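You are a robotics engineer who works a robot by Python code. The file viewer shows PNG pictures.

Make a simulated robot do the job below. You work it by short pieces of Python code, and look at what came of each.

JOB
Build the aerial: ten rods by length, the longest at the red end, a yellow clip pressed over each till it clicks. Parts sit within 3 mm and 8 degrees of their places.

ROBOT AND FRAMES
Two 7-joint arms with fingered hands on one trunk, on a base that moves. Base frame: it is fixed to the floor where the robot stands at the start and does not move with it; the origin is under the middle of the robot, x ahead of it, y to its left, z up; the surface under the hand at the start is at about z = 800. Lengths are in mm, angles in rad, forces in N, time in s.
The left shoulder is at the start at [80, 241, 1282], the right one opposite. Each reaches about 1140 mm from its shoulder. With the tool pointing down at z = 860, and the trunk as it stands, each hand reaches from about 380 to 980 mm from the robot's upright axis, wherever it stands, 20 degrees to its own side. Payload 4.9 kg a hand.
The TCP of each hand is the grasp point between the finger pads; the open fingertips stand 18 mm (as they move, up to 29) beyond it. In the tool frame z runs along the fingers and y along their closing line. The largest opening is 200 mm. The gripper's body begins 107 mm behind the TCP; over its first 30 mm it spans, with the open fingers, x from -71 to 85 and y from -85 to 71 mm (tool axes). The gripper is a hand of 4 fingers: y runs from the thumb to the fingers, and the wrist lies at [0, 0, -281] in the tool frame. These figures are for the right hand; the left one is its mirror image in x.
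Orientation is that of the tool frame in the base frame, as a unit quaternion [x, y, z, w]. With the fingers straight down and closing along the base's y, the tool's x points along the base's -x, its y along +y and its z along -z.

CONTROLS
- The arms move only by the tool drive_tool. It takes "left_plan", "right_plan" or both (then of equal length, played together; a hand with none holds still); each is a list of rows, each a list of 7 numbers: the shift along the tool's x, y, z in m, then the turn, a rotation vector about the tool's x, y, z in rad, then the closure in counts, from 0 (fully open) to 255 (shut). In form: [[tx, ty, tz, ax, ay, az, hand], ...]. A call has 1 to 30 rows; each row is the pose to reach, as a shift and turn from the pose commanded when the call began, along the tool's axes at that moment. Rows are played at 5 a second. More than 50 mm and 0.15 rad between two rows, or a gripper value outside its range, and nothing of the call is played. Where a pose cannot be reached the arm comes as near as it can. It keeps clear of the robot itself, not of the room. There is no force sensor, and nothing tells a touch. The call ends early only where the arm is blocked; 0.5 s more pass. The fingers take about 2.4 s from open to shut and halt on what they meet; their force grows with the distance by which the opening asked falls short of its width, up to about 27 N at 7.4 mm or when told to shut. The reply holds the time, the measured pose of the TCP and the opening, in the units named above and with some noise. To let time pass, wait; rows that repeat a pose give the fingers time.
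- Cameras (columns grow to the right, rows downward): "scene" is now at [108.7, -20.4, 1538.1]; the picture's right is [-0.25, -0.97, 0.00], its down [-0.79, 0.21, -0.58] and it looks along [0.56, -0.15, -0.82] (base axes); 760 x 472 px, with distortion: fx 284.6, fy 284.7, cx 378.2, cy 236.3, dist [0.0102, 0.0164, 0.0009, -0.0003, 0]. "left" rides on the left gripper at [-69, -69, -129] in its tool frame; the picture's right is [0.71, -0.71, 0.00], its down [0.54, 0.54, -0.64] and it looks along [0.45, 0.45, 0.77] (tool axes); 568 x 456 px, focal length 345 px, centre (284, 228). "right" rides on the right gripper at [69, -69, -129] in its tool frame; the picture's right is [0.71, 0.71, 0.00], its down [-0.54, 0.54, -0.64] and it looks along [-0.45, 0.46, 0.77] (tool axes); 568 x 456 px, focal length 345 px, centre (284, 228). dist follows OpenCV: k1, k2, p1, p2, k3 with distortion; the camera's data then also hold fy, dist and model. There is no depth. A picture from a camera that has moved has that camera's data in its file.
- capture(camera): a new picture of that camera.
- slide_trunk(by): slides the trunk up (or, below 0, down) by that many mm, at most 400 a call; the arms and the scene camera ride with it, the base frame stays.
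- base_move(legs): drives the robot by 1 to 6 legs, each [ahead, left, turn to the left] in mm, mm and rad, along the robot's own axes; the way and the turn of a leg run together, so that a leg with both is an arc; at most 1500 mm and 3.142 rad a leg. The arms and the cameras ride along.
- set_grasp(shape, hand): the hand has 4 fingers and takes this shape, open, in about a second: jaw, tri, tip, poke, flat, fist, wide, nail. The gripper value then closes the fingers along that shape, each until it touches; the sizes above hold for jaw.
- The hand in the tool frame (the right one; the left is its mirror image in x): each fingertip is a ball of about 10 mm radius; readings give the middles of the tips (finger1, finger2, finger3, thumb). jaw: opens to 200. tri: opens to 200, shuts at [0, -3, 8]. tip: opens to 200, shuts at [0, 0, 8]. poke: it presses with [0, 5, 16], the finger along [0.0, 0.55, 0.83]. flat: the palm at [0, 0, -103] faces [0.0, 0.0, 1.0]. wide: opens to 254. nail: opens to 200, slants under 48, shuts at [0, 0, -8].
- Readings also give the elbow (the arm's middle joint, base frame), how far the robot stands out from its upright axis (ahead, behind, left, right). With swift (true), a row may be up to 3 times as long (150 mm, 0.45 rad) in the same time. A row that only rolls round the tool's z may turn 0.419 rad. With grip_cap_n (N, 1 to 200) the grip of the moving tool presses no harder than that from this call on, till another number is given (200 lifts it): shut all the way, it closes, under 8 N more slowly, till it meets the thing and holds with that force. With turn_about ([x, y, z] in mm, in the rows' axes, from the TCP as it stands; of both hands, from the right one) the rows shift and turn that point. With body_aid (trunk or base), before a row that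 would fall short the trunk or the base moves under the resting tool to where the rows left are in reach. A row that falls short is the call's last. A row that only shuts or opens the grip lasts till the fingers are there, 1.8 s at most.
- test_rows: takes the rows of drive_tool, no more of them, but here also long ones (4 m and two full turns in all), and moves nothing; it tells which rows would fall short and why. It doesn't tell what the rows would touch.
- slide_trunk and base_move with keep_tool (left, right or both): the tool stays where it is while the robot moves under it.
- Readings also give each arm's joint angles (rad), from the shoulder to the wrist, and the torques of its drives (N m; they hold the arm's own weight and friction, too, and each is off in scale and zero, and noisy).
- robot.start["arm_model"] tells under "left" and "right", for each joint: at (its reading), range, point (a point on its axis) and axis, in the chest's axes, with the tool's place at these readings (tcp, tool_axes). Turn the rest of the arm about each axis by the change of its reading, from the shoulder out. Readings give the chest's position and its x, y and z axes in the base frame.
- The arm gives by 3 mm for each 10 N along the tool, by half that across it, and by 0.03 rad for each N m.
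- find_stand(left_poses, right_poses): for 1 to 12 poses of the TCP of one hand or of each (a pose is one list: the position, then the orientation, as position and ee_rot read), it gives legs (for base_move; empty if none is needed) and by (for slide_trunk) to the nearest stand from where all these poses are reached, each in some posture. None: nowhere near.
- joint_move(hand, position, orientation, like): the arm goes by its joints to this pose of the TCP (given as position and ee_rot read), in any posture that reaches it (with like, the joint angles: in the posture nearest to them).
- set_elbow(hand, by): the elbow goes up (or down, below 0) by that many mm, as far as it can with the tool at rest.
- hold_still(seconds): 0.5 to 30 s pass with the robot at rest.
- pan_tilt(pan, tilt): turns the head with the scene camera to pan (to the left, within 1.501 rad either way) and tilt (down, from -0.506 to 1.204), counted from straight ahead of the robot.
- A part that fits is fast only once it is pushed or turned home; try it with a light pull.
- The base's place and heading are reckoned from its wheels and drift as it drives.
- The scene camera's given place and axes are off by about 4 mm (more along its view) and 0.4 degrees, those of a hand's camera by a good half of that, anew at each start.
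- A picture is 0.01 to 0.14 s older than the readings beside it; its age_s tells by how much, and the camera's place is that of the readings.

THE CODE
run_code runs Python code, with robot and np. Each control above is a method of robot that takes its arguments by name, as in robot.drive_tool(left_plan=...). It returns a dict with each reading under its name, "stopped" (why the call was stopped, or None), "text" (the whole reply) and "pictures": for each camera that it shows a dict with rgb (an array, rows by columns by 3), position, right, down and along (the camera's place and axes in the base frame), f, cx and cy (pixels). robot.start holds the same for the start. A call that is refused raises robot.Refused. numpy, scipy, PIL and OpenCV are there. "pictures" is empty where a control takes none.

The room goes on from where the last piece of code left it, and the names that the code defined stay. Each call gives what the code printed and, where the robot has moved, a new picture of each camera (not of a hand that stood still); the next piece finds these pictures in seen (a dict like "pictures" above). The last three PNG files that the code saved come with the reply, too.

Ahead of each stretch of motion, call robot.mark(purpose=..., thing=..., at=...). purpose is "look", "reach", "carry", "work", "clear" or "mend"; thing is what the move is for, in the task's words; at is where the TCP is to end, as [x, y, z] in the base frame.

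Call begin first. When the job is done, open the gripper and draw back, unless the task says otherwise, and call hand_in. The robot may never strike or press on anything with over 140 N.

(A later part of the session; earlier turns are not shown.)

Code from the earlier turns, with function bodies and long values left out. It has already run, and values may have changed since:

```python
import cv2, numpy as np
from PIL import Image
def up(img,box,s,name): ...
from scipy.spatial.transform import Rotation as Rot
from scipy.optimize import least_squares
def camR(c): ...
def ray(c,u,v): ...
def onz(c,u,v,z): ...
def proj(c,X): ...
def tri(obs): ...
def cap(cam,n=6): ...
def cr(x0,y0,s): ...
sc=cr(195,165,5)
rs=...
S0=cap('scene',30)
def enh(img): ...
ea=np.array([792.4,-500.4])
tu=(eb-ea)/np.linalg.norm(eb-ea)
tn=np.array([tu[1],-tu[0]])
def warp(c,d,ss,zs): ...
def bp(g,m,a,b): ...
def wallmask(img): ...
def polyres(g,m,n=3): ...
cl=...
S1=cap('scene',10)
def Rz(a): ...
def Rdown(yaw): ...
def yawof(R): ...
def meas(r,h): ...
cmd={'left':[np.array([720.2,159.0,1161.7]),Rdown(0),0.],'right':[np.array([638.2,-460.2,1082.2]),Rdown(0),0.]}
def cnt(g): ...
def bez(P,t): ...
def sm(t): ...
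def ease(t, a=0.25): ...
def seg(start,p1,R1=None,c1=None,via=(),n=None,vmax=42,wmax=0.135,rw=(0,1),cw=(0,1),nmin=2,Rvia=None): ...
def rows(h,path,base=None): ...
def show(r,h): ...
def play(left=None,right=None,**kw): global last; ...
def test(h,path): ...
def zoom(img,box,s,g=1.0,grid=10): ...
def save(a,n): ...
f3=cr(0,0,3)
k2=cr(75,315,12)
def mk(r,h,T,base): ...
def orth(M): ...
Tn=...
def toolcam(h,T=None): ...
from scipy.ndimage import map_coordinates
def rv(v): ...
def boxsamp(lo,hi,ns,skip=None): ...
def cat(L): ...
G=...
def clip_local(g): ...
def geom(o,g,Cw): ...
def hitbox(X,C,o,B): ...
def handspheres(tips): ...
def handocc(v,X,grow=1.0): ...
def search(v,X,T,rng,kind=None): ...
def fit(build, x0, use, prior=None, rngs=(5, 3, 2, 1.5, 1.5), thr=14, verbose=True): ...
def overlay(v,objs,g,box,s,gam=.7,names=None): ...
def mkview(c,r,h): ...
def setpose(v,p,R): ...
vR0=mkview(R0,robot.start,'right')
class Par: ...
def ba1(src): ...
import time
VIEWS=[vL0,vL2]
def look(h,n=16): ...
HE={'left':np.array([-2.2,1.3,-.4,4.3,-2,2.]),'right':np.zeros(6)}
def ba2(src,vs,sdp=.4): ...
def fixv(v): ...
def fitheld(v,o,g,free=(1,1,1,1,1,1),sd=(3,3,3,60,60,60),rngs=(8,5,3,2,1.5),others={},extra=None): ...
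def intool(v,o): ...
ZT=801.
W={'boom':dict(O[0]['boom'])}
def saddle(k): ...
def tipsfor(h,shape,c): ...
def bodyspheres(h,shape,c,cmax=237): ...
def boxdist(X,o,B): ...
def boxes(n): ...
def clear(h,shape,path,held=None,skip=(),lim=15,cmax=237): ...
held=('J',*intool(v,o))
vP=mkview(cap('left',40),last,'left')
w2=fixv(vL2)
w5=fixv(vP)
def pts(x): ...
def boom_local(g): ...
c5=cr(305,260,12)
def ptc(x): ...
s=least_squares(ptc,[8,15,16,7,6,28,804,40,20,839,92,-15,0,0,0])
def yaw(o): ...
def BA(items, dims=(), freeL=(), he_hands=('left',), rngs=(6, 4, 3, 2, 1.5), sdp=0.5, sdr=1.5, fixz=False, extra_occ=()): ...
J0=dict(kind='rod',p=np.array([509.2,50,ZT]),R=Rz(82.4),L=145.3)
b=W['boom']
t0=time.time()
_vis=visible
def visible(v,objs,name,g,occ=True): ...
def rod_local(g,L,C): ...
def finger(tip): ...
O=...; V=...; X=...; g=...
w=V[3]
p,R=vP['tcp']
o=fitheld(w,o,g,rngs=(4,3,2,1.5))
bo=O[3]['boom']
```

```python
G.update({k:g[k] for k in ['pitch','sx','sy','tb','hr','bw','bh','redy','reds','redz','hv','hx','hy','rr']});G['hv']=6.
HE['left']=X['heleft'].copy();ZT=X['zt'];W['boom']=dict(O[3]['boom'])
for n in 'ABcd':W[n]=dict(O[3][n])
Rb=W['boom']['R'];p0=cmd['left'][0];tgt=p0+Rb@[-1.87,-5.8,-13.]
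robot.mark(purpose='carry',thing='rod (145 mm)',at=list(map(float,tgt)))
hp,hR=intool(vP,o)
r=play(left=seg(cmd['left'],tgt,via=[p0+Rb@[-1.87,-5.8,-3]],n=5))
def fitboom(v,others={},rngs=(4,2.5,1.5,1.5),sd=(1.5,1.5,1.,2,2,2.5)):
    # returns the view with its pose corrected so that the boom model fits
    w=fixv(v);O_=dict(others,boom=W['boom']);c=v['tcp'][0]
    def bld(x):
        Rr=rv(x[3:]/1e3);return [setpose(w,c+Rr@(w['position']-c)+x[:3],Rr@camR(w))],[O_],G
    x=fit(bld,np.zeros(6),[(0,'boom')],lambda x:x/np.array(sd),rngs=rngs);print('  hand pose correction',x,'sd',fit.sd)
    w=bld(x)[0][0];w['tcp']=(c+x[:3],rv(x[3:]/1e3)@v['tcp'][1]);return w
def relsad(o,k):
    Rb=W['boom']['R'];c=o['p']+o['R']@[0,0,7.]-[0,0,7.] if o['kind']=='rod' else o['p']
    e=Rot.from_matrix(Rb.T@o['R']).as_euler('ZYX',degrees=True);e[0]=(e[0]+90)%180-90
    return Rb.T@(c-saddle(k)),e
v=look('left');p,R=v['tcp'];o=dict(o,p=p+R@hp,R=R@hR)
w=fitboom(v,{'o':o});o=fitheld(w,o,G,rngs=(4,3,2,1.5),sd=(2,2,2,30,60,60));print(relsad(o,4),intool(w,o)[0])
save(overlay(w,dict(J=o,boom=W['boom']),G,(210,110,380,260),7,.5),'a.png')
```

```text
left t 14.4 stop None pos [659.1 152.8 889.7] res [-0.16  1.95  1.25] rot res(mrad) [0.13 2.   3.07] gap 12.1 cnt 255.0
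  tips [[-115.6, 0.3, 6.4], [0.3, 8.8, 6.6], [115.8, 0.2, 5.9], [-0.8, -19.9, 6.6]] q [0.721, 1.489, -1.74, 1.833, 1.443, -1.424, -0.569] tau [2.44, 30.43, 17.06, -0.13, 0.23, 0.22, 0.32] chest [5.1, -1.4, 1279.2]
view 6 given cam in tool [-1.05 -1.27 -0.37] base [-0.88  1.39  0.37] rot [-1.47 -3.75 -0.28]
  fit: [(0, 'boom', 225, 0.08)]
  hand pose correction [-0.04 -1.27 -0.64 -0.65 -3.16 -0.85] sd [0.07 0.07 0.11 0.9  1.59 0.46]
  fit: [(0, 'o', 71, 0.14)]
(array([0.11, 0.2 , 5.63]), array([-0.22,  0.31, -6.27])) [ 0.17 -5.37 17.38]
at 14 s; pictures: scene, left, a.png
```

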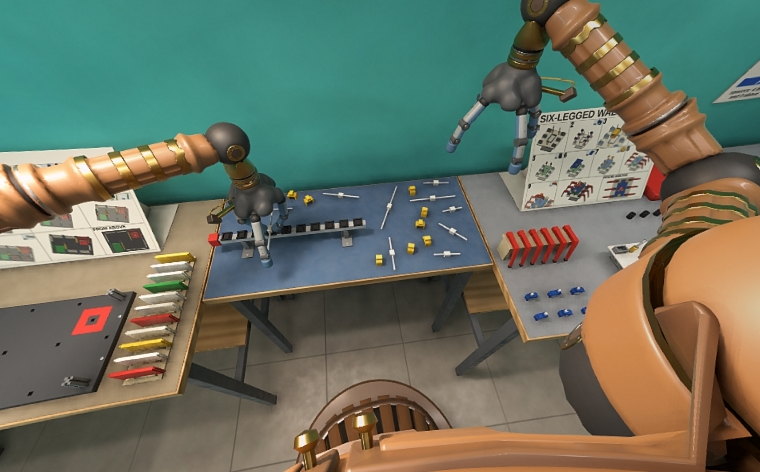

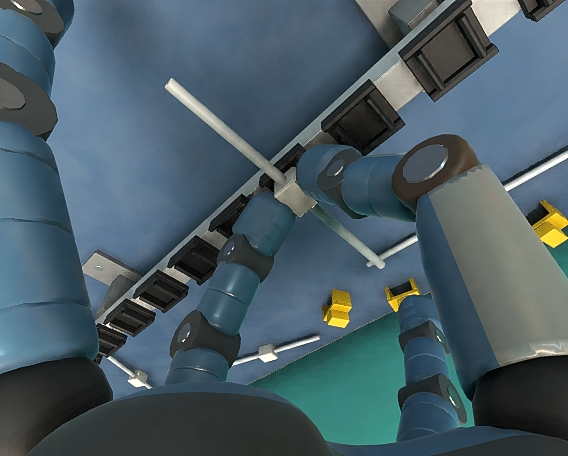

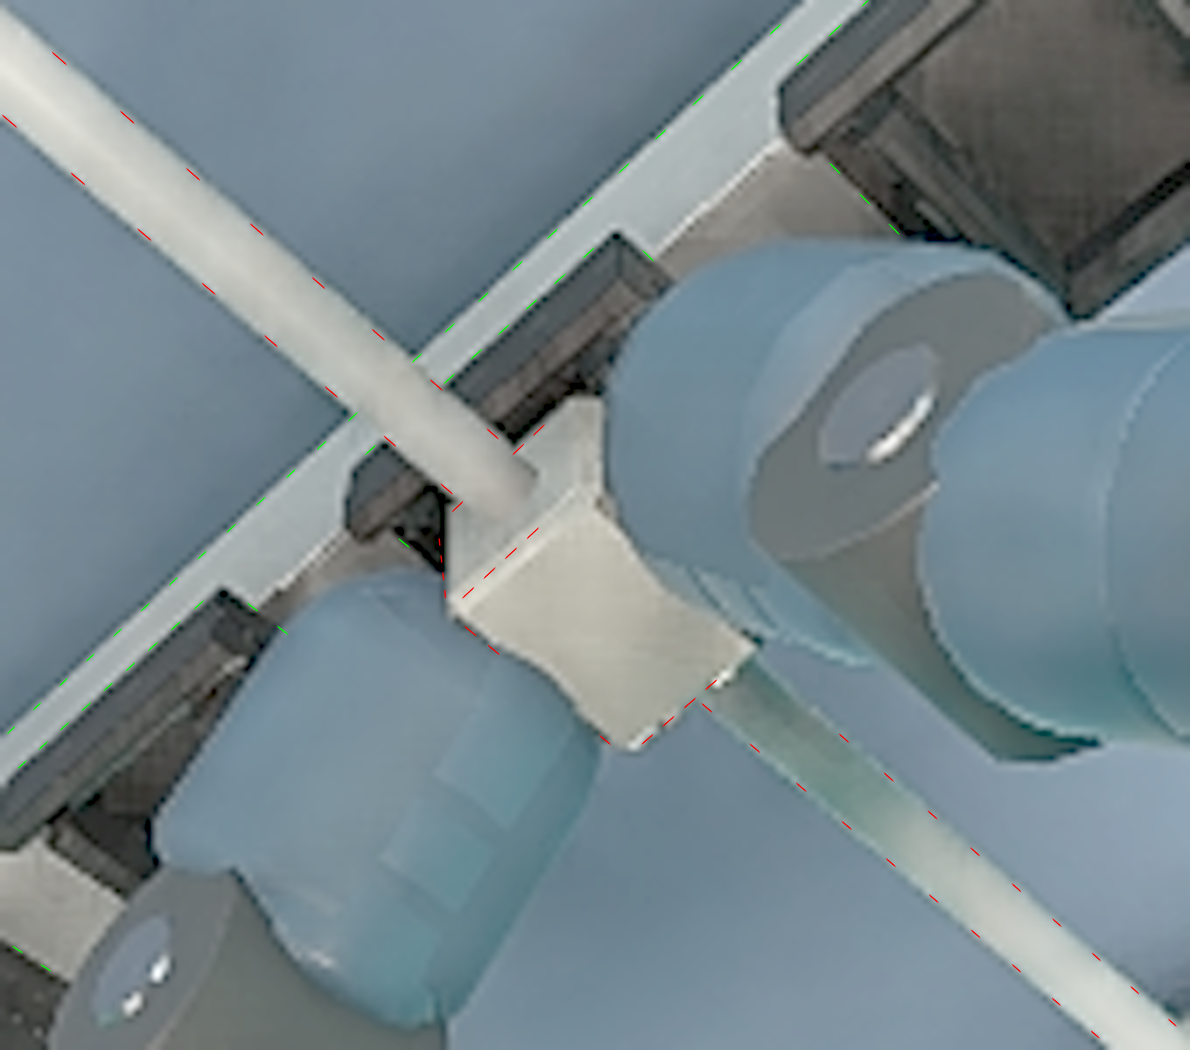

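```python
p0,R0_,_=cmd['left'];q=p0+[0,0,-1.8]
robot.mark(purpose='clear',thing='rod (145 mm)',at=list(map(float,q+[0,0,30])))
path=[[q,R0_,255],[q,R0_,255],[q,R0_,cnt(30)]]
path+=seg(path[-1],q+[0,0,30],n=4)
r=play(left=path)
v=look('left');o=dict(o,p=saddle(4),R=W['boom']['R'])
w=fitboom(v,{'o':o});o=fitheld(w,o,G,rngs=(4,3,2,1.5),sd=(2,2,2,30,60,60),others={'boom':W['boom']});print(relsad(o,4))
save(overlay(w,dict(J=o,boom=W['boom']),G,(200,80,370,230),7,.5),'a.png')
```

```text
left t 17.0 stop None pos [658.6 152.5 916.7] res [-0.66  1.65  0.05] rot res(mrad) [0.   0.   3.07] gap 28.6 cnt 216.8
  tips [[-146.3, -0.1, -13.0], [-0.2, 24.6, 9.5], [143.6, 0.2, -10.5], [-0.7, -25.5, 7.8]] q [0.726, 1.518, -1.71, 1.848, 1.477, -1.447, -0.565] tau [2.14, 31.33, 16.93, -1.03, 0.48, 0.15, 0.31] chest [5.4, -1.3, 1281.8]
view 7 given cam in tool [ 0.11 -1.3  -0.9 ] base [0.28 1.27 0.9 ] rot [-2.07 -2.64 -1.27]
  fit: [(0, 'boom', 302, 0.09)]
  hand pose correction [-0.01 -0.84  0.15 -0.86 -3.34 -0.93] sd [0.11 0.07 0.14 0.8  1.6  0.37]
  fit: [(0, 'o', 69, 0.07)]
(array([-0.36,  0.67,  2.34]), array([-0.52,  0.88, -0.42]))
at 17 s; pictures: scene, left, a.png
```

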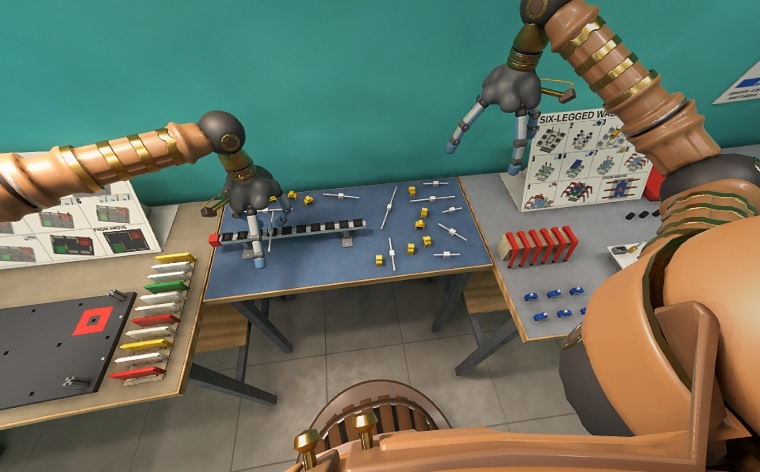

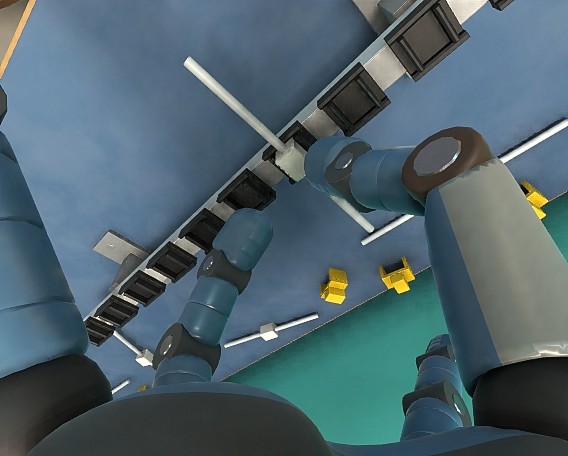

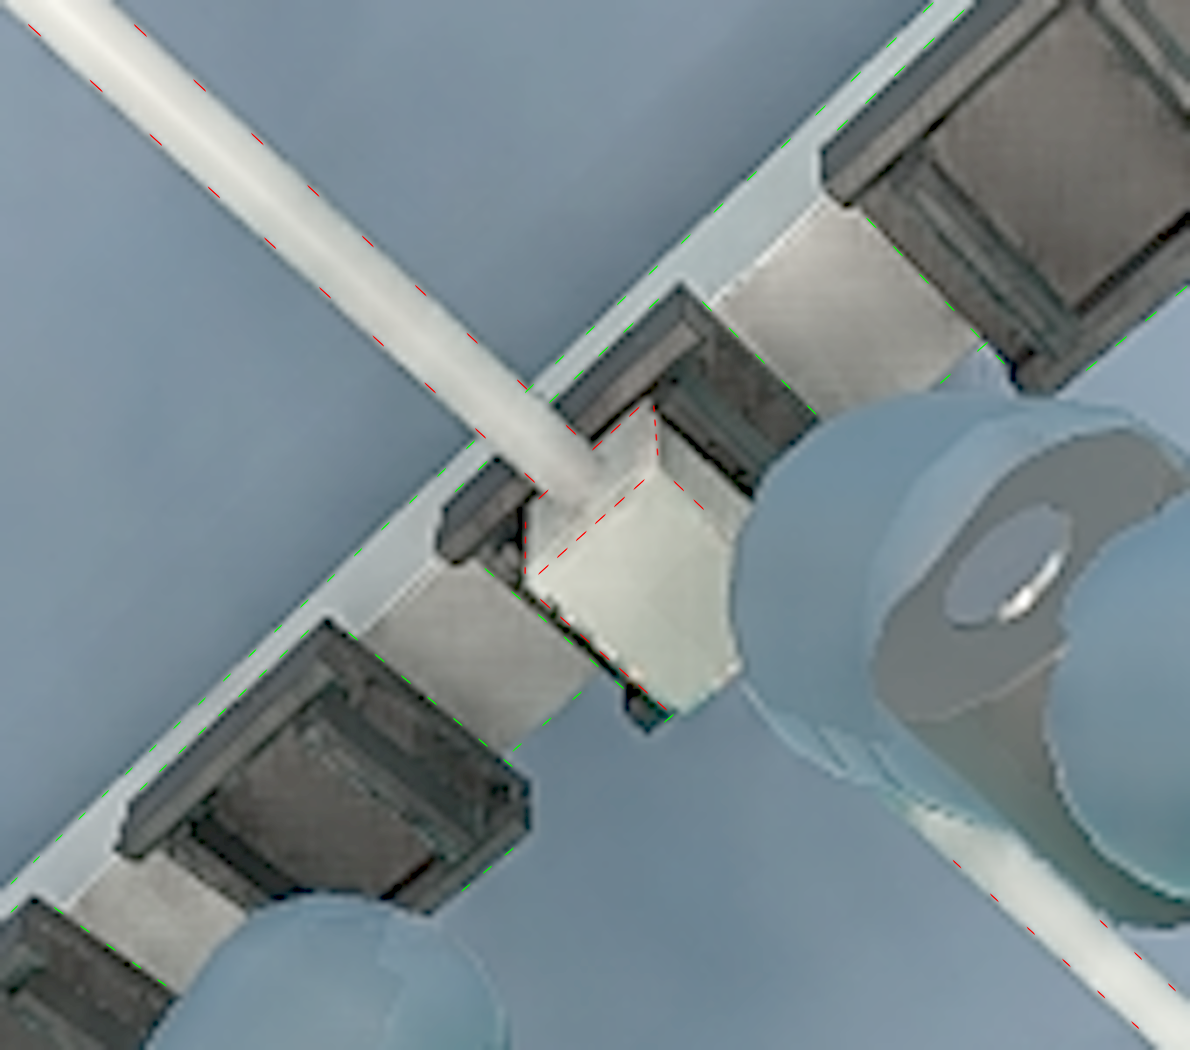

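```python
W['J']=dict(o,p=saddle(4),R=W['boom']['R']);w7=w
def edgefit(w,s0=-100,s1=900):
    s=np.arange(s0,s1,4.);X=np.c_[ea[0]+tu[0]*s,ea[1]+tu[1]*s,np.full(len(s),ZT)];u=proj(w,X)
    ok=(u[:,0]>12)&(u[:,0]<556)&(u[:,1]>12)&(u[:,1]<440)&((X-w['position'])@w['along']>30);ok[ok]&=~handocc(w,X[ok],3);out=[]
    for x,ss_ in zip(X[ok],s[ok]):
        d=np.arange(-12,12,.1);q=proj(w,x+np.outer(d,[*tn,0]));c=np.stack([map_coordinates(w['rgb'][...,i].astype(float),[q[:,1],q[:,0]],order=1) for i in range(3)],1)
        sc_=c[:,0]-c[:,2];j=sc_.argmax()
        if sc_[j]-np.median(sc_)>25 and np.median(c[-30:,1]-c[-30:,2])>0 and c[:,0].max()<200:out.append((ss_,d[j]))
    out=np.array(out);A=np.polyfit(out[:,0],out[:,1],1);k=np.abs(np.polyval(A,out[:,0])-out[:,1])<1;A=np.polyfit(out[k,0],out[k,1],1)
    print(len(out),out[[0,-1],0],'offset at ends',np.polyval(A,out[[0,-1],0]),'slope deg',np.degrees(A[0]));return A
A_=edgefit(w7)
for n in 'ABcd':print(n,W[n]['p'],yaw(W[n]),'edge dist',(ea-W[n]['p'][:2])@tn+np.polyval(A_,(W[n]['p'][:2]-ea)@tu))
save(zoom(w7['rgb'],(300,240,440,340),10,.8),'a.png')
```

```text
52 [328. 744.] offset at ends [3.84 3.87] slope deg 0.0033190650507869484
A [804.04 188.27 801.4 ] -99.79919088604147 edge dist 76.24350151316466
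B [805.56 -69.42 801.4 ] -112.6488580607857 edge dist 43.31003505119066
c [843.43  95.03 801.4 ] -19.687294471219328 edge dist 25.777318391363803
d [806.27  42.51 801.4 ] 21.535154520289836 edge dist 56.2621868059354
at 17 s; pictures: a.png
```

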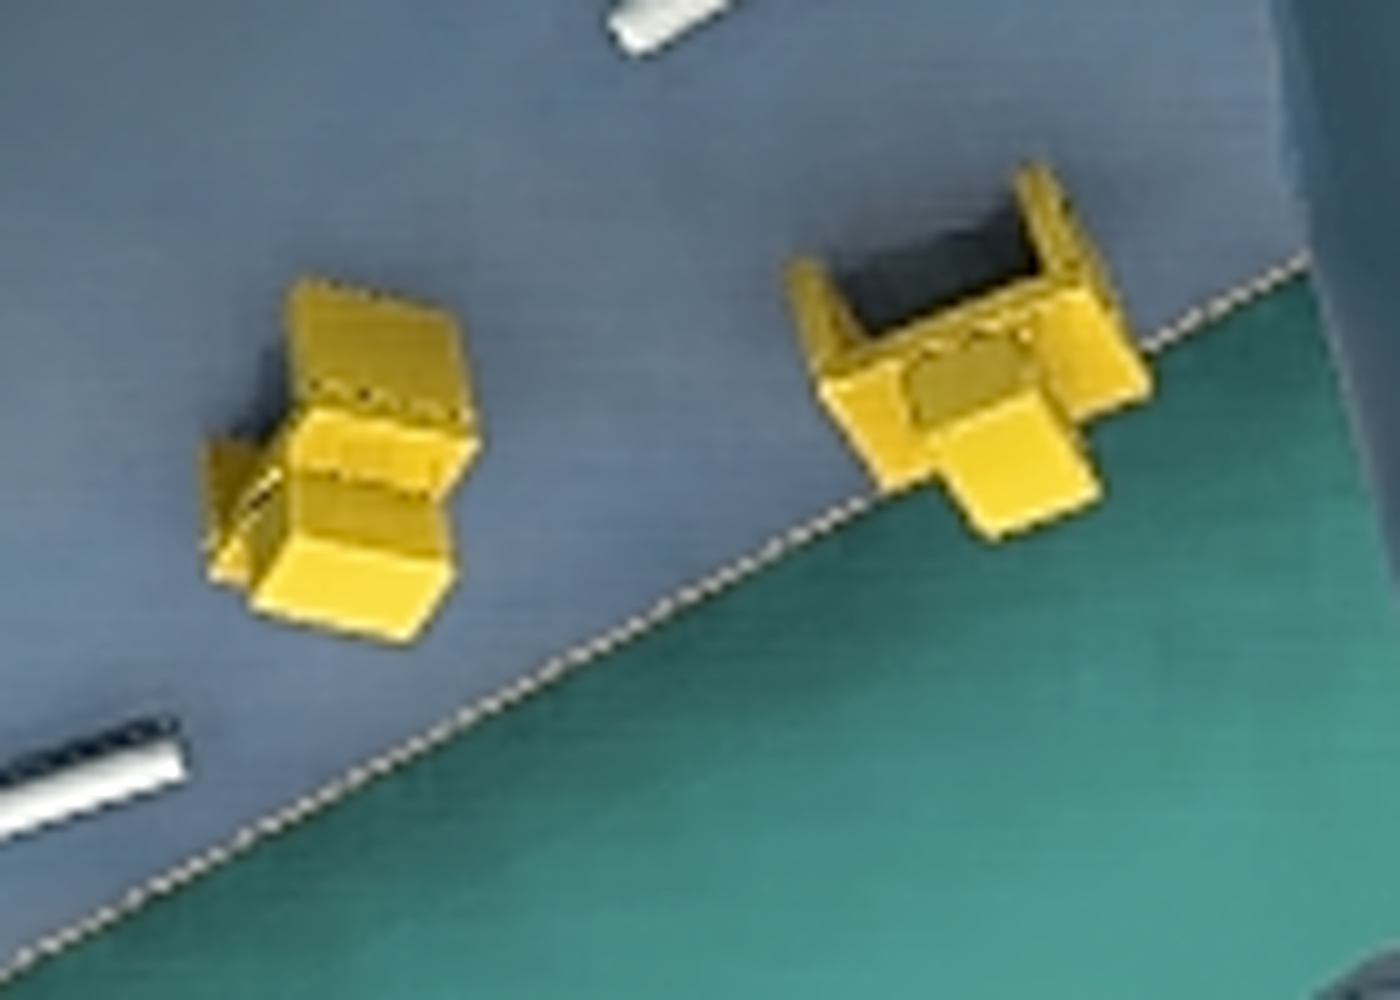

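```python
ea=ea+3.85*tn;WALL=6.
s6=cr(110,0,6);p,R=np.array([720.2,159.0,1161.7]),Rdown(0)
def onplane(c,u,p,n):
    d=ray(c,*u);o=np.array(c['position']);return o+d*((p-o)@n)/(d@n)
for n,u,x in (('knuckle',(750,468),0),('mid',(915,607),11),('dist',(990,712),10),('tip',(1027,755),0),('mid2',(312,686),11),('dist2',(345,795),10),('tip2',(372,842),0)):
    print(n,R.T@(onplane(S1,s6(*u),p+R[:,0]*x,R[:,0])-p))
he=HE['left'];tcl=toolcam('left',(Tn['left'][0]+he[:3],rv(he[3:]/1e3)@Tn['left'][1]))
for n,a,b_ in (('dist',(612,797),(1050,468)),('mid',(488,1050),(1335,452))):
    s=least_squares(lambda x:np.r_[proj(tcl,x)[0]-f3(*a),proj(tcl,x*[1,-1,1])[0]-f3(*b_)],[-10,30,-20.]);print(n,s.x,s.fun)
    for x in (-9,-10,-11):print('   ',onplane(tcl,f3(*a),np.array([x,0,0]),np.array([1.,0,0])),onplane(tcl,f3(*b_),np.array([x,0,0]),np.array([1.,0,0])))
# calibrate the scene camera on the known parts
vS=dict({k:S0[k] for k in ('rgb','f','fy','cx','cy','dist','position','right','down','along')})
kn={'boom':W['boom'],'J':J0,'A':W['A'],'B':W['B'],'c':W['c'],'d':W['d']}
J0.update(p=np.array([508.57,50.87,ZT]),R=Rz(82.62),L=144.5)
pp=[(sc(*rs['J'][0]),J0['p']+J0['R']@[72.2,0,7]),(sc(*rs['J'][1]),J0['p']+J0['R']@[-72.2,0,7]),(sc(*rs['A'][0]),W['A']['p']+W['A']['R']@[-88.7,0,7]),(sc(*rs['A'][1]),W['A']['p']+W['A']['R']@[88.7,0,7]),
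(sc(*rs['B'][0]),W['B']['p']+W['B']['R']@[-64.5,0,7]),(sc(*rs['B'][1]),W['B']['p']+W['B']['R']@[64.5,0,7]),(sc(162,357),saddle(1)),(sc(815,286),saddle(10))]
bs=lambda x:setpose(vS,vS['position']+x[:3],rv(x[3:]/1e3)@camR(vS))
s=least_squares(lambda x:np.r_[np.ravel([proj(bs(x),X)[0]-u for u,X in pp])/.4,x/[4,4,4,7,7,7]],np.zeros(6));print(s.x,s.fun*.4)
xs=fit(lambda x:([bs(x)],[kn],G),s.x,[(0,n) for n in kn],lambda x:x/[4,4,4,7,7,7],rngs=(2,1.5,1.5));print(xs);wS=bs(xs)
for k in rs:
    E=[onz(wS,*sc(*p),ZT+7) for p in rs[k]];d=E[1]-E[0];m=(E[0]+E[1])/2
    print(k,m,np.linalg.norm(d).round(1),np.degrees(np.arctan2(d[1],d[0])).round(1))
    if k not in 'JAB':W[k].update(p=np.array([m[0],m[1],ZT]),R=Rz(np.degrees(np.arctan2(d[1],d[0]))))
for k,p in cl.items():
    X=onz(wS,*sc(*p),ZT+25);print(k,X)
    if k not in 'cd':W[k].update(p=np.array([X[0],X[1],ZT]))
```

```text
knuckle [  -0.    -57.64 -106.14]
mid [ 11.   -93.21 -62.6 ]
dist [  10.   -105.84  -21.72]
tip [   0.   -112.63    2.87]
mid2 [ 11.    92.86 -60.18]
dist2 [ 10.   105.11 -22.31]
tip2 [  0.   111.67   1.9 ]
dist [-11.53  42.69 -15.45] [ 2.11  2.63 -1.61 -2.  ]
    [-9.   50.33 -6.84] [ -9.   -41.97 -12.65]
    [-10.    48.39  -8.84] [-10.   -42.4  -14.55]
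    [-11.    46.45 -10.83] [-11.   -42.83 -16.45]
mid [ -9.99  68.32 -46.14] [-0.88 -1.27  0.53  0.76]
    [ -9.    69.26 -45.96] [ -9.   -68.32 -44.37]
    [-10.    67.01 -47.31] [-10.   -68.33 -45.75]
    [-11.    64.76 -48.66] [-11.   -68.33 -47.13]
[-4.03  0.27  0.68  2.61  2.62 -2.57] [ 0.26 -0.36 -0.02 -0.14  0.12 -0.19 -0.46  0.07  0.46 -0.15  0.26 -0.07 -0.45  0.35 -0.08  0.55 -0.4   0.03  0.07  0.15  0.15 -0.15]
  fit: [(0, 'boom', 473, 0.12), (0, 'J', 99, 0.08), (0, 'A', 102, 0.15), (0, 'B', 103, 0.16), (0, 'c', 118, 0.26), (0, 'd', 121, 0.19)]
[-1.18  1.96  7.32  1.17  9.6  -5.28]
A [803.31 186.84 808.4 ] 179.3 -99.5
B [804.69 -69.5  808.4 ] 129.7 -112.4
C [ 712.22 -218.43  808.4 ] 195.9 148.8
D [ 776.94 -413.47  808.4 ] 93.2 -103.0
E [ 708.9  -374.22  808.4 ] 162.0 -96.6
F [ 644.36 -419.77  808.4 ] 72.0 -88.6
G [ 560.36 -384.02  808.4 ] 104.7 -143.9
H [ 486.3  -333.85  808.4 ] 81.5 -102.3
I [ 532.   -174.07  808.4 ] 115.2 171.1
J [507.82  51.18 808.4 ] 145.8 -97.2
a [856.2 213.  826.4]
b [844.32 160.72 826.4 ]
c [840.56  91.99 826.4 ]
d [804.96  40.31 826.4 ]
e [ 759.65 -314.    826.4 ]
f [ 657.36 -323.05  826.4 ]
g [ 612.09 -292.16  826.4 ]
h [ 547.57 -290.46  826.4 ]
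i [ 534.45 -234.34  826.4 ]
j [ 519.88 -131.23  826.4 ]
at 17 s; pictures: none, as the robot has not moved
```

```python
def finger(tip):
    tip=np.array(tip,float);r=np.hypot(*tip[:2]);e=tip[:2]/r;K=np.array([57.,-108.5]);T=np.array([r,tip[2]])
    l1,l2=62.,68.6
    d=np.linalg.norm(T-K);u=(T-K)/d;x=min((l1*l1-l2*l2+d*d)/(2*d),l1);M=K+u*x+np.sqrt(l1*l1-x*x)*np.array([u[1],-u[0]])
    v=(T-M)/np.linalg.norm(T-M);Dj=M+(T-M)*.59+1.2*np.array([v[1],-v[0]])
    return np.array([[e[0]*q[0],e[1]*q[0],q[1]] for q in (K,M,Dj,T)])
print(finger([0,27.5,7.5]),finger([0,110,8]))
for k in 'ab':W[k]['R']=Rz(-15)
# yaw of the clips from the still pictures
vR0c=fixv(vR0)
def scan(v,n,yaws=range(-90,90,15),rngs=(2,1.5),sdp=3):
    best=[]
    for y in yaws:
        bld=lambda x:([v],[{n:dict(W[n],p=np.array([x[0],x[1],ZT]),R=Rz(x[2]))}],G)
        x0=np.array([*W[n]['p'][:2],y]);x=fit(bld,x0,[(0,n)],lambda x:(x-x0)/[sdp,sdp,15],rngs=rngs,verbose=False)
        best.append((silscore(v,bld(x)[1][0][n]),x))
    best.sort(key=lambda t:-t[0]);return best
def yellow(v):
    if 'Y' not in v:
        f=v['rgb'].astype(np.float32);v['Y']=np.clip(((f[...,0]+f[...,1])/2-f[...,2])/(f.mean(2)+20)/.5+.25,0,1)
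    return v['Y']
def silmask(v,o,box,s=4):
    m=np.zeros(((box[3]-box[1])*s,(box[2]-box[0])*s),np.uint8)
    for lo,hi in geom(o,G,v['position'])[1]:
        Cn=np.array([[x,y,z] for x in(lo[0],hi[0]) for y in (lo[1],hi[1]) for z in(lo[2],hi[2])])@o['R'].T+o['p']
        u=((proj(v,Cn)-box[:2]+.5)*s-.5)*16;cv2.fillConvexPoly(m,cv2.convexHull(u.astype(np.int32)),255,cv2.LINE_8,4)
    return cv2.resize(m,None,fx=1/s,fy=1/s,interpolation=cv2.INTER_AREA)/255.
def silscore(v,o):
    c=proj(v,o['p']+[0,0,14])[0];rad=int(26/np.linalg.norm(o['p']-v['position'])*v['f'])+2;H,Wd=v['rgb'].shape[:2]
    box=np.array([max(int(c[0])-rad,0),max(int(c[1])-rad,0),min(int(c[0])+rad,Wd),min(int(c[1])+rad,H)])
    m=silmask(v,o,box);y=yellow(v)[box[1]:box[3],box[0]:box[2]];return np.corrcoef(cv2.GaussianBlur(m,(0,0),.7).ravel(),y.ravel())[0,1]
for n in 'abcdefghij':
    bb=scan(wS,n,range(-90,90,20));print(n,[(round(s_,3),x.round(1).tolist()) for s_,x in bb[:3]])
    if n not in 'cd':W[n].update(p=np.array([*bb[0][1][:2],ZT]),R=Rz(bb[0][1][2]))
save(overlay(wS,{k:W[k] for k in 'abcdefghij'},G,(240,180,445,275),8,1),'a.png')
p0=cmd['left'][0];A=W['A'];tgt=A['p']+[.6,-1.2,50]
path=seg(cmd['left'],tgt,Rdown(-99.8),cnt(26),via=[p0+[20,10,12],tgt+[-25,0,75]],rw=(0,.75),vmax=28)
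clear('left','tip',path,lim=25)
clear('left','tip',path+seg(path[-1],tgt-[0,0,30]),lim=25,skip='A')
```

```text
[[   0.     57.   -108.5 ]
 [   0.     68.42  -47.56]
 [   0.     45.24  -14.36]
 [   0.     27.5     7.5 ]] [[   0.     57.   -108.5 ]
 [   0.     93.92  -58.69]
 [   0.    104.57  -19.62]
 [   0.    110.      8.  ]]
a [(np.float64(0.89), [858.0, 216.9, -2.3]), (np.float64(0.882), [857.8, 216.6, 7.3]), (np.float64(0.878), [857.6, 217.0, 5.0])]
b [(np.float64(0.883), [845.7, 163.9, 6.1]), (np.float64(0.879), [845.5, 164.7, -4.0]), (np.float64(0.869), [845.9, 163.3, 11.1])]
c [(np.float64(0.91), [843.0, 95.4, -26.7]), (np.float64(0.91), [843.2, 95.5, -23.4]), (np.float64(0.906), [843.5, 95.1, -15.8])]
d [(np.float64(0.943), [806.2, 42.0, 22.4]), (np.float64(0.941), [806.2, 41.9, 24.4]), (np.float64(0.938), [806.2, 42.0, 21.4])]
e [(np.float64(0.945), [759.8, -313.6, -92.7]), (np.float64(0.944), [759.6, -314.1, -96.1]), (np.float64(0.944), [759.7, -314.1, 83.1])]
f [(np.float64(0.909), [656.8, -323.0, -116.7]), (np.float64(0.908), [656.7, -323.1, 62.6]), (np.float64(0.906), [656.6, -323.1, 60.8])]
g [(np.float64(0.781), [609.5, -291.8, -18.2]), (np.float64(0.778), [609.6, -291.7, -20.2]), (np.float64(0.771), [610.0, -291.2, -26.4])]
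h [(np.float64(0.957), [545.8, -290.2, -90.1]), (np.float64(0.952), [546.1, -290.1, -97.0]), (np.float64(0.946), [546.2, -290.1, 81.5])]
i [(np.float64(0.951), [532.3, -234.4, -105.9]), (np.float64(0.95), [532.7, -234.1, 66.1]), (np.float64(0.95), [532.7, -234.0, -113.5])]
j [(np.float64(0.969), [517.8, -130.2, -102.1]), (np.float64(0.964), [518.1, -130.1, -104.0]), (np.float64(0.964), [518.3, -130.1, 75.9])]
left rows 19 clearance {'J': (22.1, 0, (0, -24, 8)), 'wall': (5.9, 18, (0, 64, -46)), 'b': (12.6, 18, (0, 23, 7)), 'A': (22.7, 18, (0, -23, 7))}
left rows 21 clearance {'J': (22.1, 0, (0, -24, 8)), 'wall': (5.9, 18, (0, 64, -46)), 'b': (-4.2, 20, (0, 30, 0)), 'table': (2.0, 20, (0, 23, 7)), 'a': (14.7, 20, (0, 33, -5)), 'd': (6.7, 20, (-146, 0, -11))}
at 17 s; pictures: a.png
```

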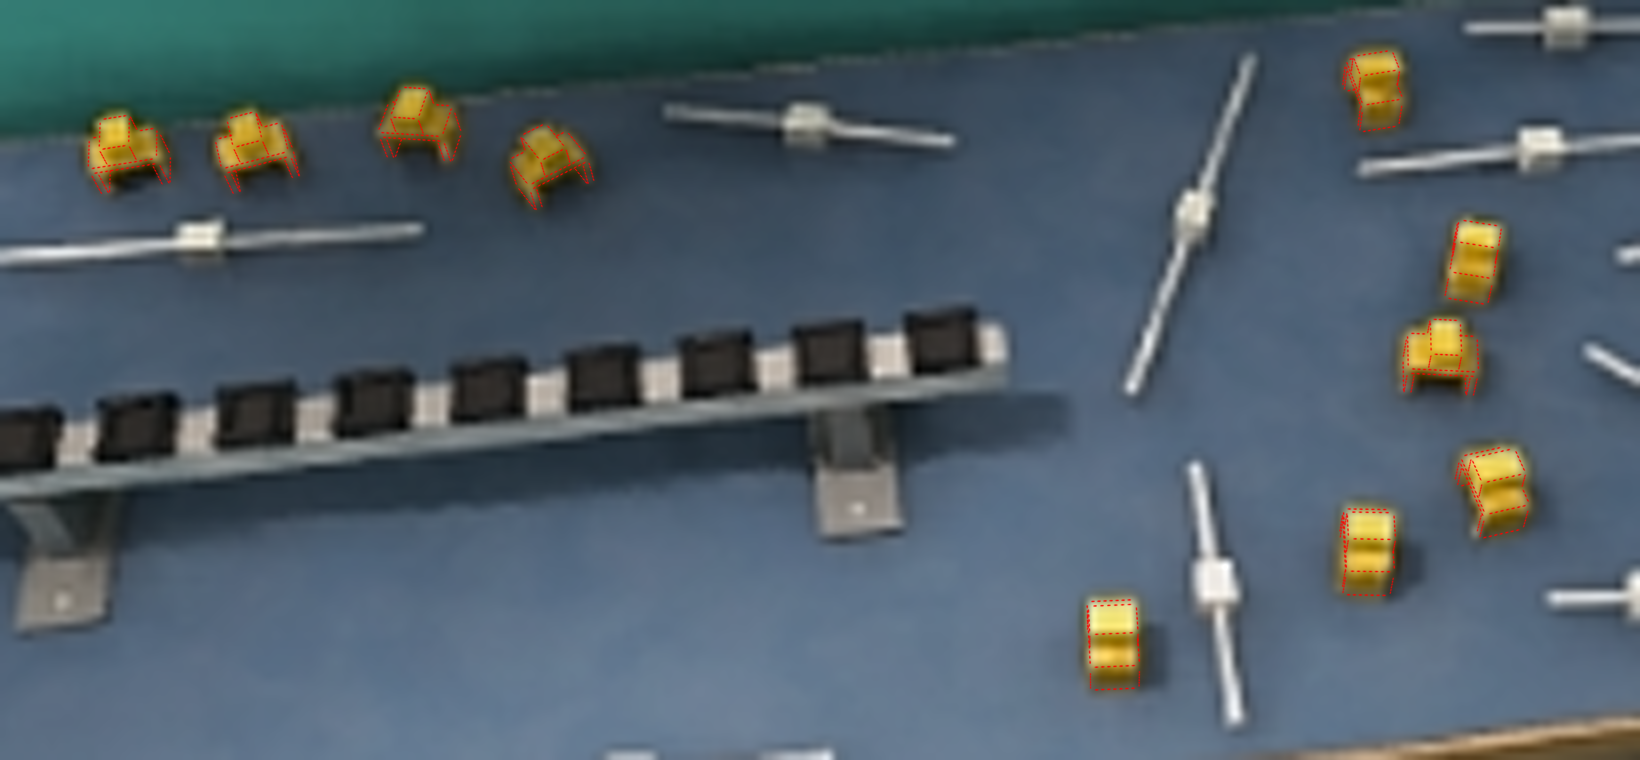

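```python
tgt=A['p']+[0,-1.0,50]
path=seg(cmd['left'],tgt,Rdown(-99.8),cnt(21),via=[p0+[20,10,12],tgt+[-25,0,75]],rw=(0,.75),vmax=28)
robot.mark(purpose='reach',thing='rod (178 mm)',at=list(map(float,tgt)))
r=play(left=path,grip_cap_n=200)
v=look('left',30);w=fixv(v)
save(overlay(w,{k:W[k] for k in 'Aabc'},G,(0,0,568,456),3),'a.png')
```

```text
left t 21.3 stop None pos [803.7 190.1 851.5] res [-0.34  2.83  0.1 ] rot res(mrad) [-2.82  0.24 -0.29] gap 19.9 cnt 228.2
  tips [[-146.3, -0.1, -13.0], [0.7, 19.6, 9.0], [145.0, -0.5, -11.8], [-0.1, -19.8, 8.4]] q [0.56, 1.412, -1.693, 1.299, 1.449, -1.407, 0.586] tau [1.98, 36.45, 15.96, -0.17, 0.47, 0.27, 0.21] chest [5.8, -1.4, 1281.8]
view 8 given cam in tool [-0.12  0.75 -2.12] base [ 0.72 -0.24  2.12] rot [1.96 1.42 0.91]
at 21 s; pictures: scene, left, a.png
```

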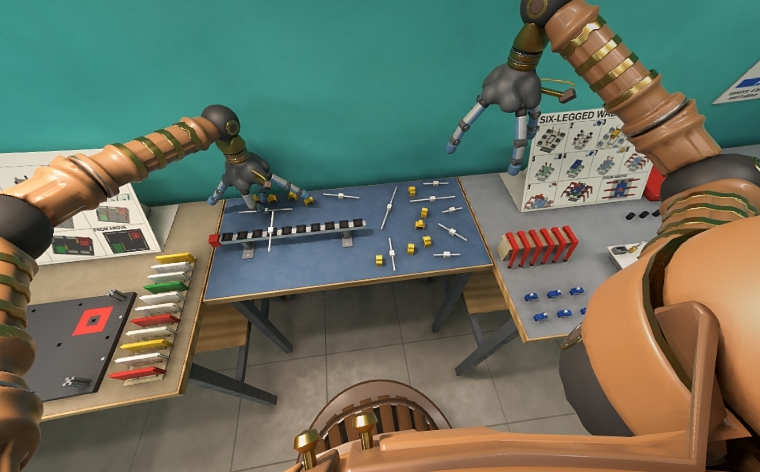

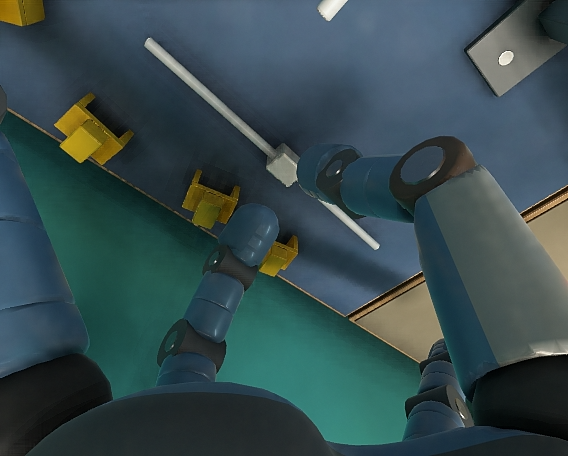

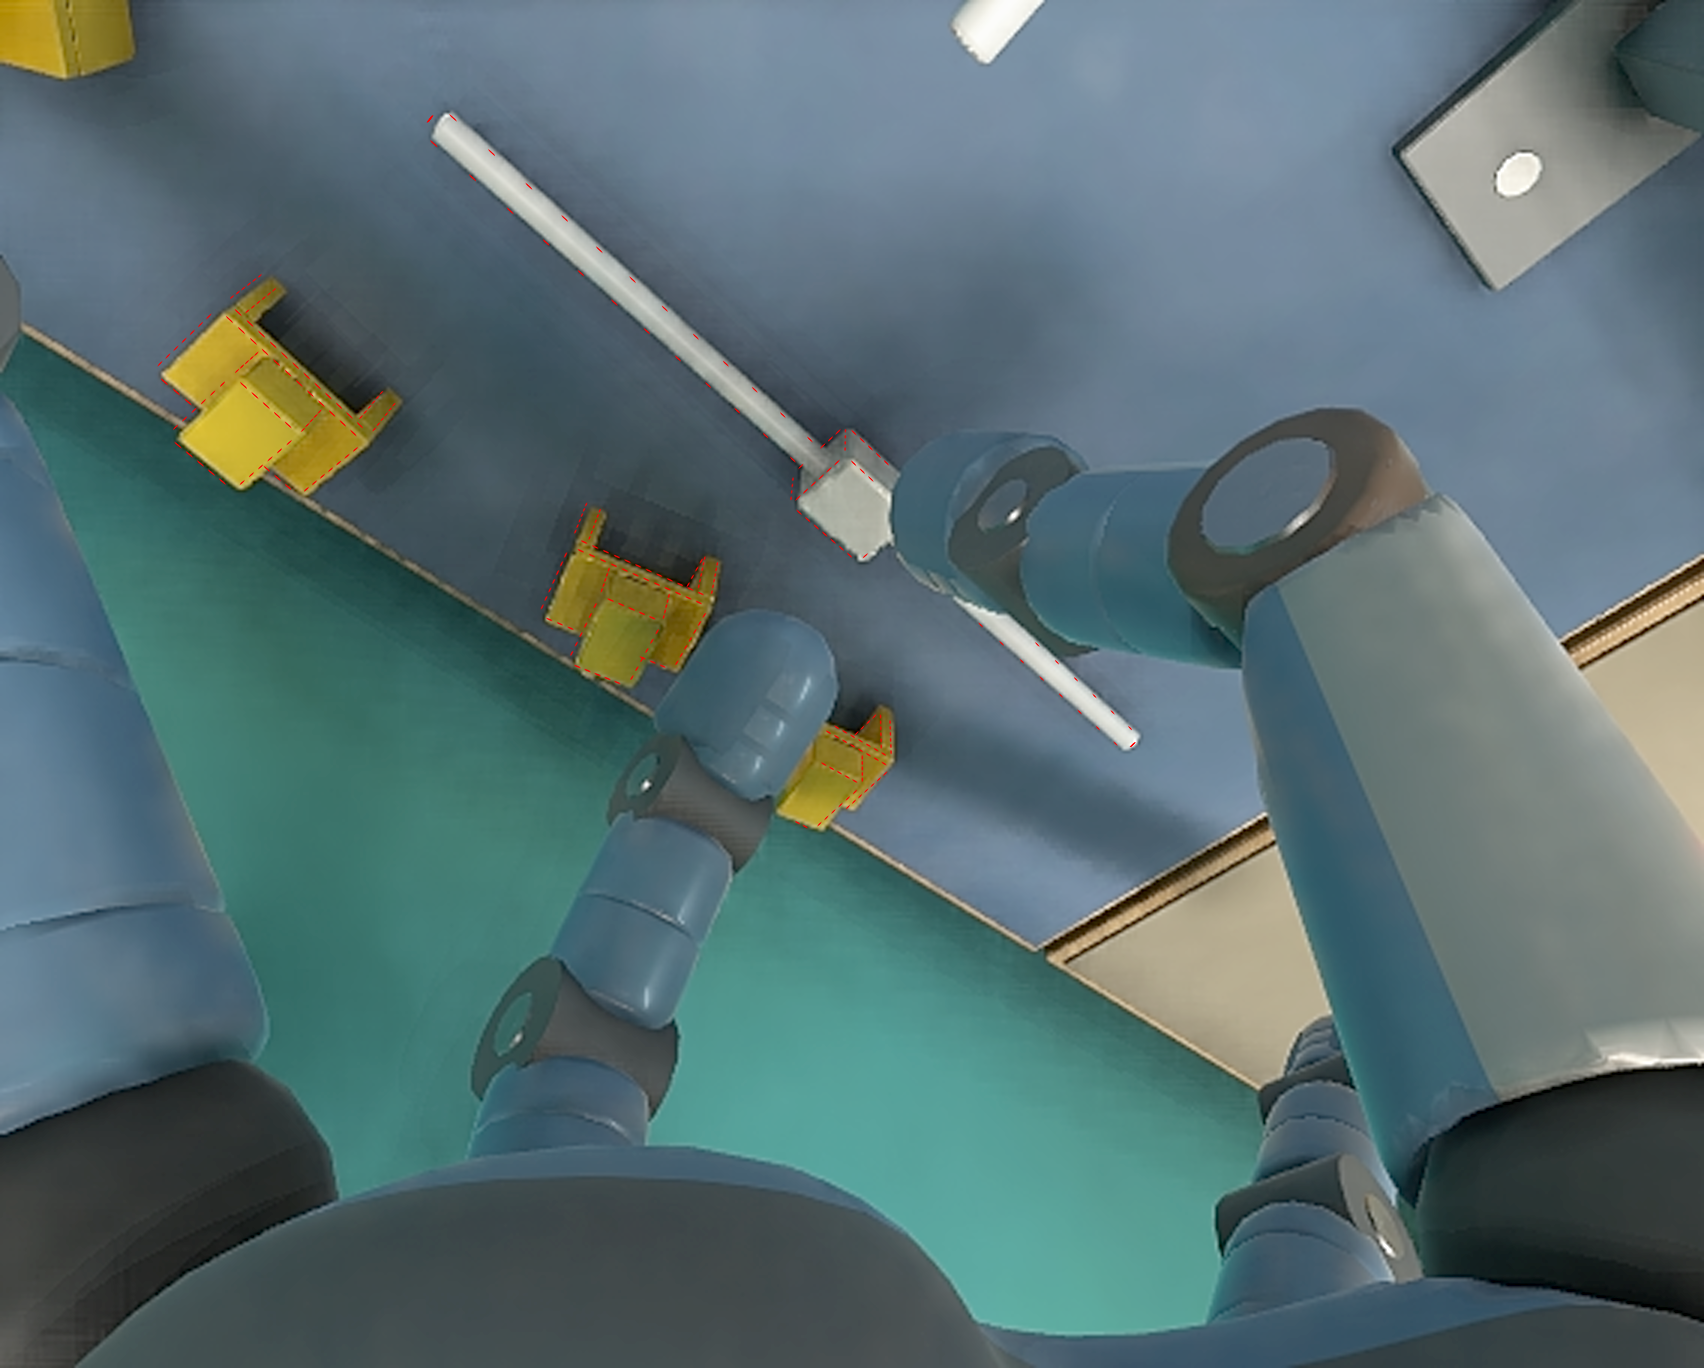

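```python
v7,v8=VIEWS[7],VIEWS[8];b=W['boom']
(V,O,g),X=BA([(VIEWS[0],dict(boom=b,J=J0,A=W['A'])),(VIEWS[1],dict(boom=b,J=J0,c=W['c'],d=W['d'])),(VIEWS[2],dict(J=J0)),(vP,dict(boom=b,c=W['c'],d=W['d'],A=W['A'],B=W['B'])),
  (v7,dict(boom=b,c=W['c'],d=W['d'],A=W['A'],B=W['B'],b=W['b'])),(v8,dict(A=W['A'],a=W['a'],b=W['b'],c=W['c']))],dims=['pitch','hv','kh','nh','kx','nx','ky','lt'],freeL='JAB',rngs=(3,2,1.5))
w7,w8=V[4],V[5]
print('J end',b['R'].T@(tri([(w8,*f3(968,40)),(w7,371,229.5)])[0]-saddle(4)))
def wallmask(img):
    h=cv2.cvtColor(img,cv2.COLOR_RGB2HSV)
    m=((h[...,0]>75)&(h[...,0]<92)&(h[...,1]>80)).astype(np.uint8)
    m=cv2.morphologyEx(m,cv2.MORPH_OPEN,np.ones((9,9),np.uint8))
    return cv2.erode(m,np.ones((9,9),np.uint8))
ss=np.arange(350,900,1.);zs=np.arange(960,815,-1.)
for pair in ((w7,w8),(V[3],w8),(wS,w8),(wS,w7)):
  print('pair')
  for d in range(-4,36,4):
    g1,m1=warp(pair[0],d,ss,zs);g2,m2=warp(pair[1],d,ss,zs);m=m1*m2
    o=[];g1=polyres(g1,m);g2=polyres(g2,m)
    for a,b_ in((1.5,5),(3,12),(6,30)):
        h1=bp(g1,m,a,b_);h2=bp(g2,m,a,b_);k=cv2.erode(m,np.ones((9,9)))>0
        o.append(np.corrcoef(h1[k],h2[k])[0,1]*100)
    print(d,k.sum(),np.round(o,1))
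ims=[]
for c in (w7,w8,wS):
    g_,m=warp(c,10,ss,zs);h=bp(polyres(g_,m),m,1.5,20)
    ims.append(np.clip(128+h*5000,0,255)*m)
Image.fromarray(cv2.resize(np.vstack(ims).astype(np.uint8),None,fx=2,fy=2)).save('s.png')
```

```text
fit: [(0, 'boom', 329, 0.15), (0, 'J', 93, 0.21), (0, 'A', 40, 0.14), (1, 'boom', 264, 0.1), (1, 'J', 84, 0.08), (1, 'c', 24, 0.16), (1, 'd', 56, 0.16), (2, 'J', 95, 0.21), (3, 'boom', 259, 0.08), (3, 'c', 84, 0.12), (3, 'd', 112, 0.12), (3, 'A', 27, 0.09), (3, 'B', 87, 0.2), (4, 'boom', 294, 0.08), (4, 'c', 123, 0.15), (4, 'd', 112, 0.15), (4, 'A', 28, 0.11), (4, 'B', 105, 0.19), (5, 'A', 79, 0.09), (5, 'a', 57, 0.16), (5, 'b', 102, 0.14), (5, 'c', 99, 0.1)]
   pitch [42.05] +- [0.04]
   hv [5.77] +- [0.08]
   kh [17.23] +- [0.15]
   nh [26.98] +- [0.15]
   kx [9.05] +- [0.05]
   nx [8.81] +- [0.08]
   ky [13.84] +- [0.04]
   lt [3.19] +- [0.07]
   zt [801.43] +- [1.66]
   heleft [-1.57  0.9   0.05 -1.72  0.27 -4.32] +- [0.38 0.36 1.65 0.87 0.85 1.95]
   boom438 [675.31 282.79  -6.98 866.09] +- [0.41 0.32 0.11 1.65]
   J475 [508.87  50.76  82.75 144.39] +- [0.36 0.43 0.12 0.3 ]
   A973 [803.97 188.59 -99.76 177.09] +- [0.35 0.42 0.13 0.36]
   c986 [843.36  95.55 -19.27] +- [0.39 0.45 0.29]
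   d155 [806.32  43.17  20.88] +- [0.39 0.41 0.43]
   B741 [ 805.93  -68.57 -112.57  128.8 ] +- [0.54 0.49 0.22 0.47]
   b876 [846.37 164.47   7.48] +- [0.39 0.46 0.46]
   a512 [858.08 217.16   5.57] +- [0.45 0.53 0.99]
   v0 [ 0.14  0.12  0.01 -0.26 -0.65  0.29] +- [0.44 0.43 0.35 1.09 1.03 0.78]
   v1 [-0.02  0.05  0.51 -0.23 -0.41  0.46] +- [0.33 0.35 0.3  0.92 1.02 0.79]
   v2 [ 0.03  0.28 -0.29  0.27  0.25  0.46] +- [0.34 0.36 0.33 1.29 1.4  1.19]
   v3 [ 0.25  0.09 -0.49  0.41  1.65  0.56] +- [0.33 0.33 0.26 0.87 0.87 0.74]
   v4 [-0.2  -0.22 -0.14 -0.94 -3.07 -0.59] +- [0.33 0.33 0.26 0.87 0.88 0.73]
   v5 [-0.21 -0.32  0.4  -0.84  0.12 -0.57] +- [0.36 0.42 0.33 1.2  1.33 1.09]
J end [71.55  0.33  8.9 ]
pair
-4 395 [-19.3  -5.3  50.4]
0 393 [ -7.9 -17.4  23.7]
4 364 [ 0.3 -6.8 29.3]
8 302 [37.9 41.7 58. ]
12 301 [61.3 80.  84.8]
16 202 [63.9 85.4 97.5]
20 125 [40.  55.6 81.2]
24 70 [37.5 34.5 46.8]
28 27 [84.  93.  -3.4]
32 5 [-55.7 -49.8 -99.8]
pair
numpy/lib/_function_base_impl.py:3057: RuntimeWarning: Degrees of freedom <= 0 for slice
  c = cov(x, y, rowvar, dtype=dtype)
numpy/lib/_function_base_impl.py:2914: RuntimeWarning: divide by zero encountered in divide
  c *= np.true_divide(1, fact)
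numpy/lib/_function_base_impl.py:2914: RuntimeWarning: invalid value encountered in multiply
  c *= np.true_divide(1, fact)
-4 1 [nan nan nan]
numpy/lib/_function_base_impl.py:571: RuntimeWarning: Mean of empty slice.
  avg = a.mean(axis, **keepdims_kw)
numpy/_core/_methods.py:136: RuntimeWarning: invalid value encountered in divide
  ret = um.true_divide(
0 0 [nan nan nan]
4 0 [nan nan nan]
8 0 [nan nan nan]
12 0 [nan nan nan]
16 0 [nan nan nan]
20 0 [nan nan nan]
24 0 [nan nan nan]
28 0 [nan nan nan]
32 0 [nan nan nan]
pair
-4 11625 [-0.4  4.6  5.5]
0 12234 [-1.7  6.9  9.3]
4 12857 [-0.6  9.  13.2]
8 13491 [ 3.  11.5 18.3]
12 14364 [ 6.6 18.3 22. ]
16 14661 [11.1 19.  16.6]
20 14385 [12.  16.9  9.5]
24 14012 [ 9.8 12.3  1.5]
28 13645 [ 6.8  8.4 -2. ]
32 13056 [ 6.8 10.2 -2.2]
pair
-4 12900 [ 5.6 13.6 15.6]
0 13552 [ 9.7 15.6 17.4]
4 14228 [10.6 16.5 19.3]
8 15014 [ 7.7 14.6 20.1]
12 16118 [-3.7  8.  22. ]
16 16011 [-1.5 10.8 28.1]
20 15867 [ 3.4 12.3 31.3]
24 15691 [ 4.6 13.7 35.5]
28 15452 [ 1.6 20.  40.2]
32 15127 [ 2.6 30.4 45.2]
at 21 s; pictures: s.png
```

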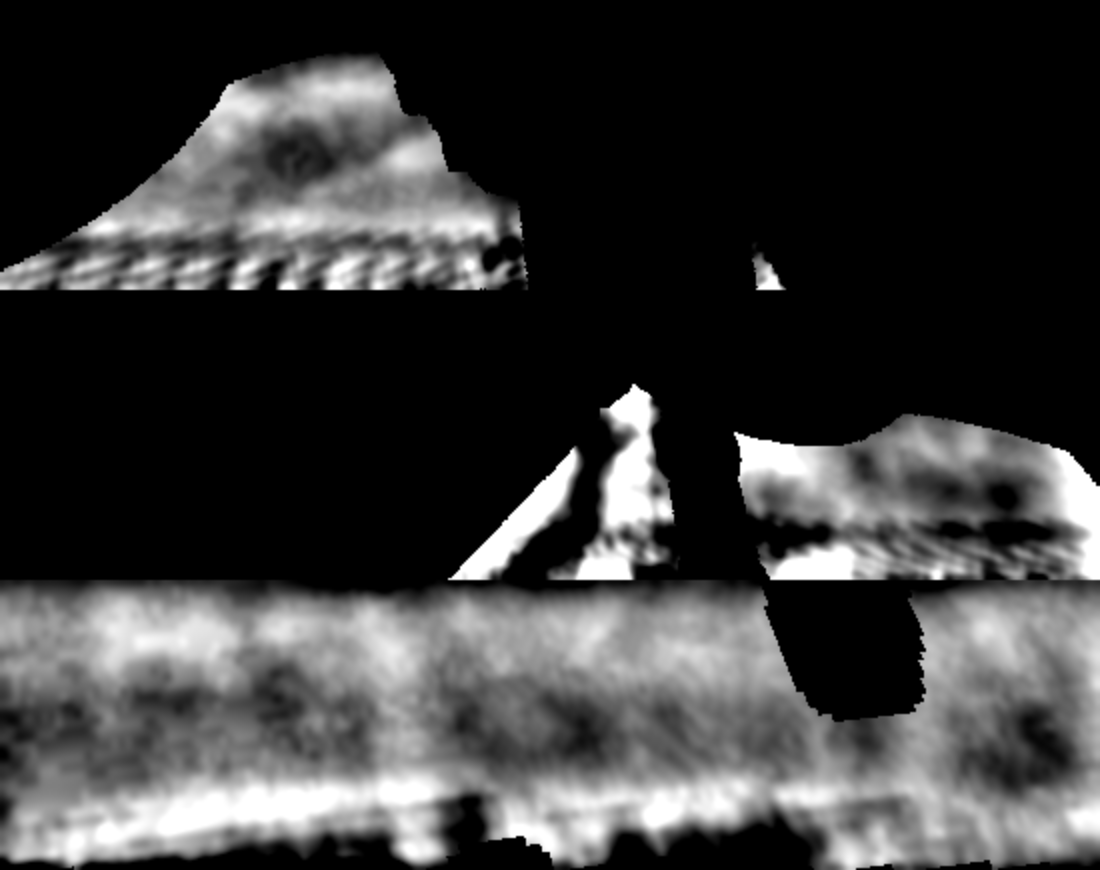

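```python
G.update({k:g[k] for k in ['pitch','kh','nh','kx','nx','ky','lt']});HE['left']=X['heleft'].copy();ZT=X['zt'];W['boom']=dict(O[3]['boom']);WALL=10.
for n in 'AabcdB':W[n]=dict(O[5][n] if n in O[5] else O[4][n])
J0.update(O[2]['J'])
im1=zoom(VIEWS[2]['rgb'],(255,160,320,225),12,.6);im2=zoom(VIEWS[6]['rgb'],(258,155,323,220),12,1.)
save(np.hstack([im1,im2]),'a.png')
im1=zoom(VIEWS[7]['rgb'],(255,120,320,185),12,1);im2=zoom(VIEWS[7]['rgb'],(245,305,290,350),17,1.5)[:780,:780]
save(np.hstack([im1[:765],im2]),'b.png')
save(zoom(v8['rgb'],(45,85,145,170),13,.8),'c.png')
```

```text
at 21 s; pictures: a.png, b.png, c.png
```

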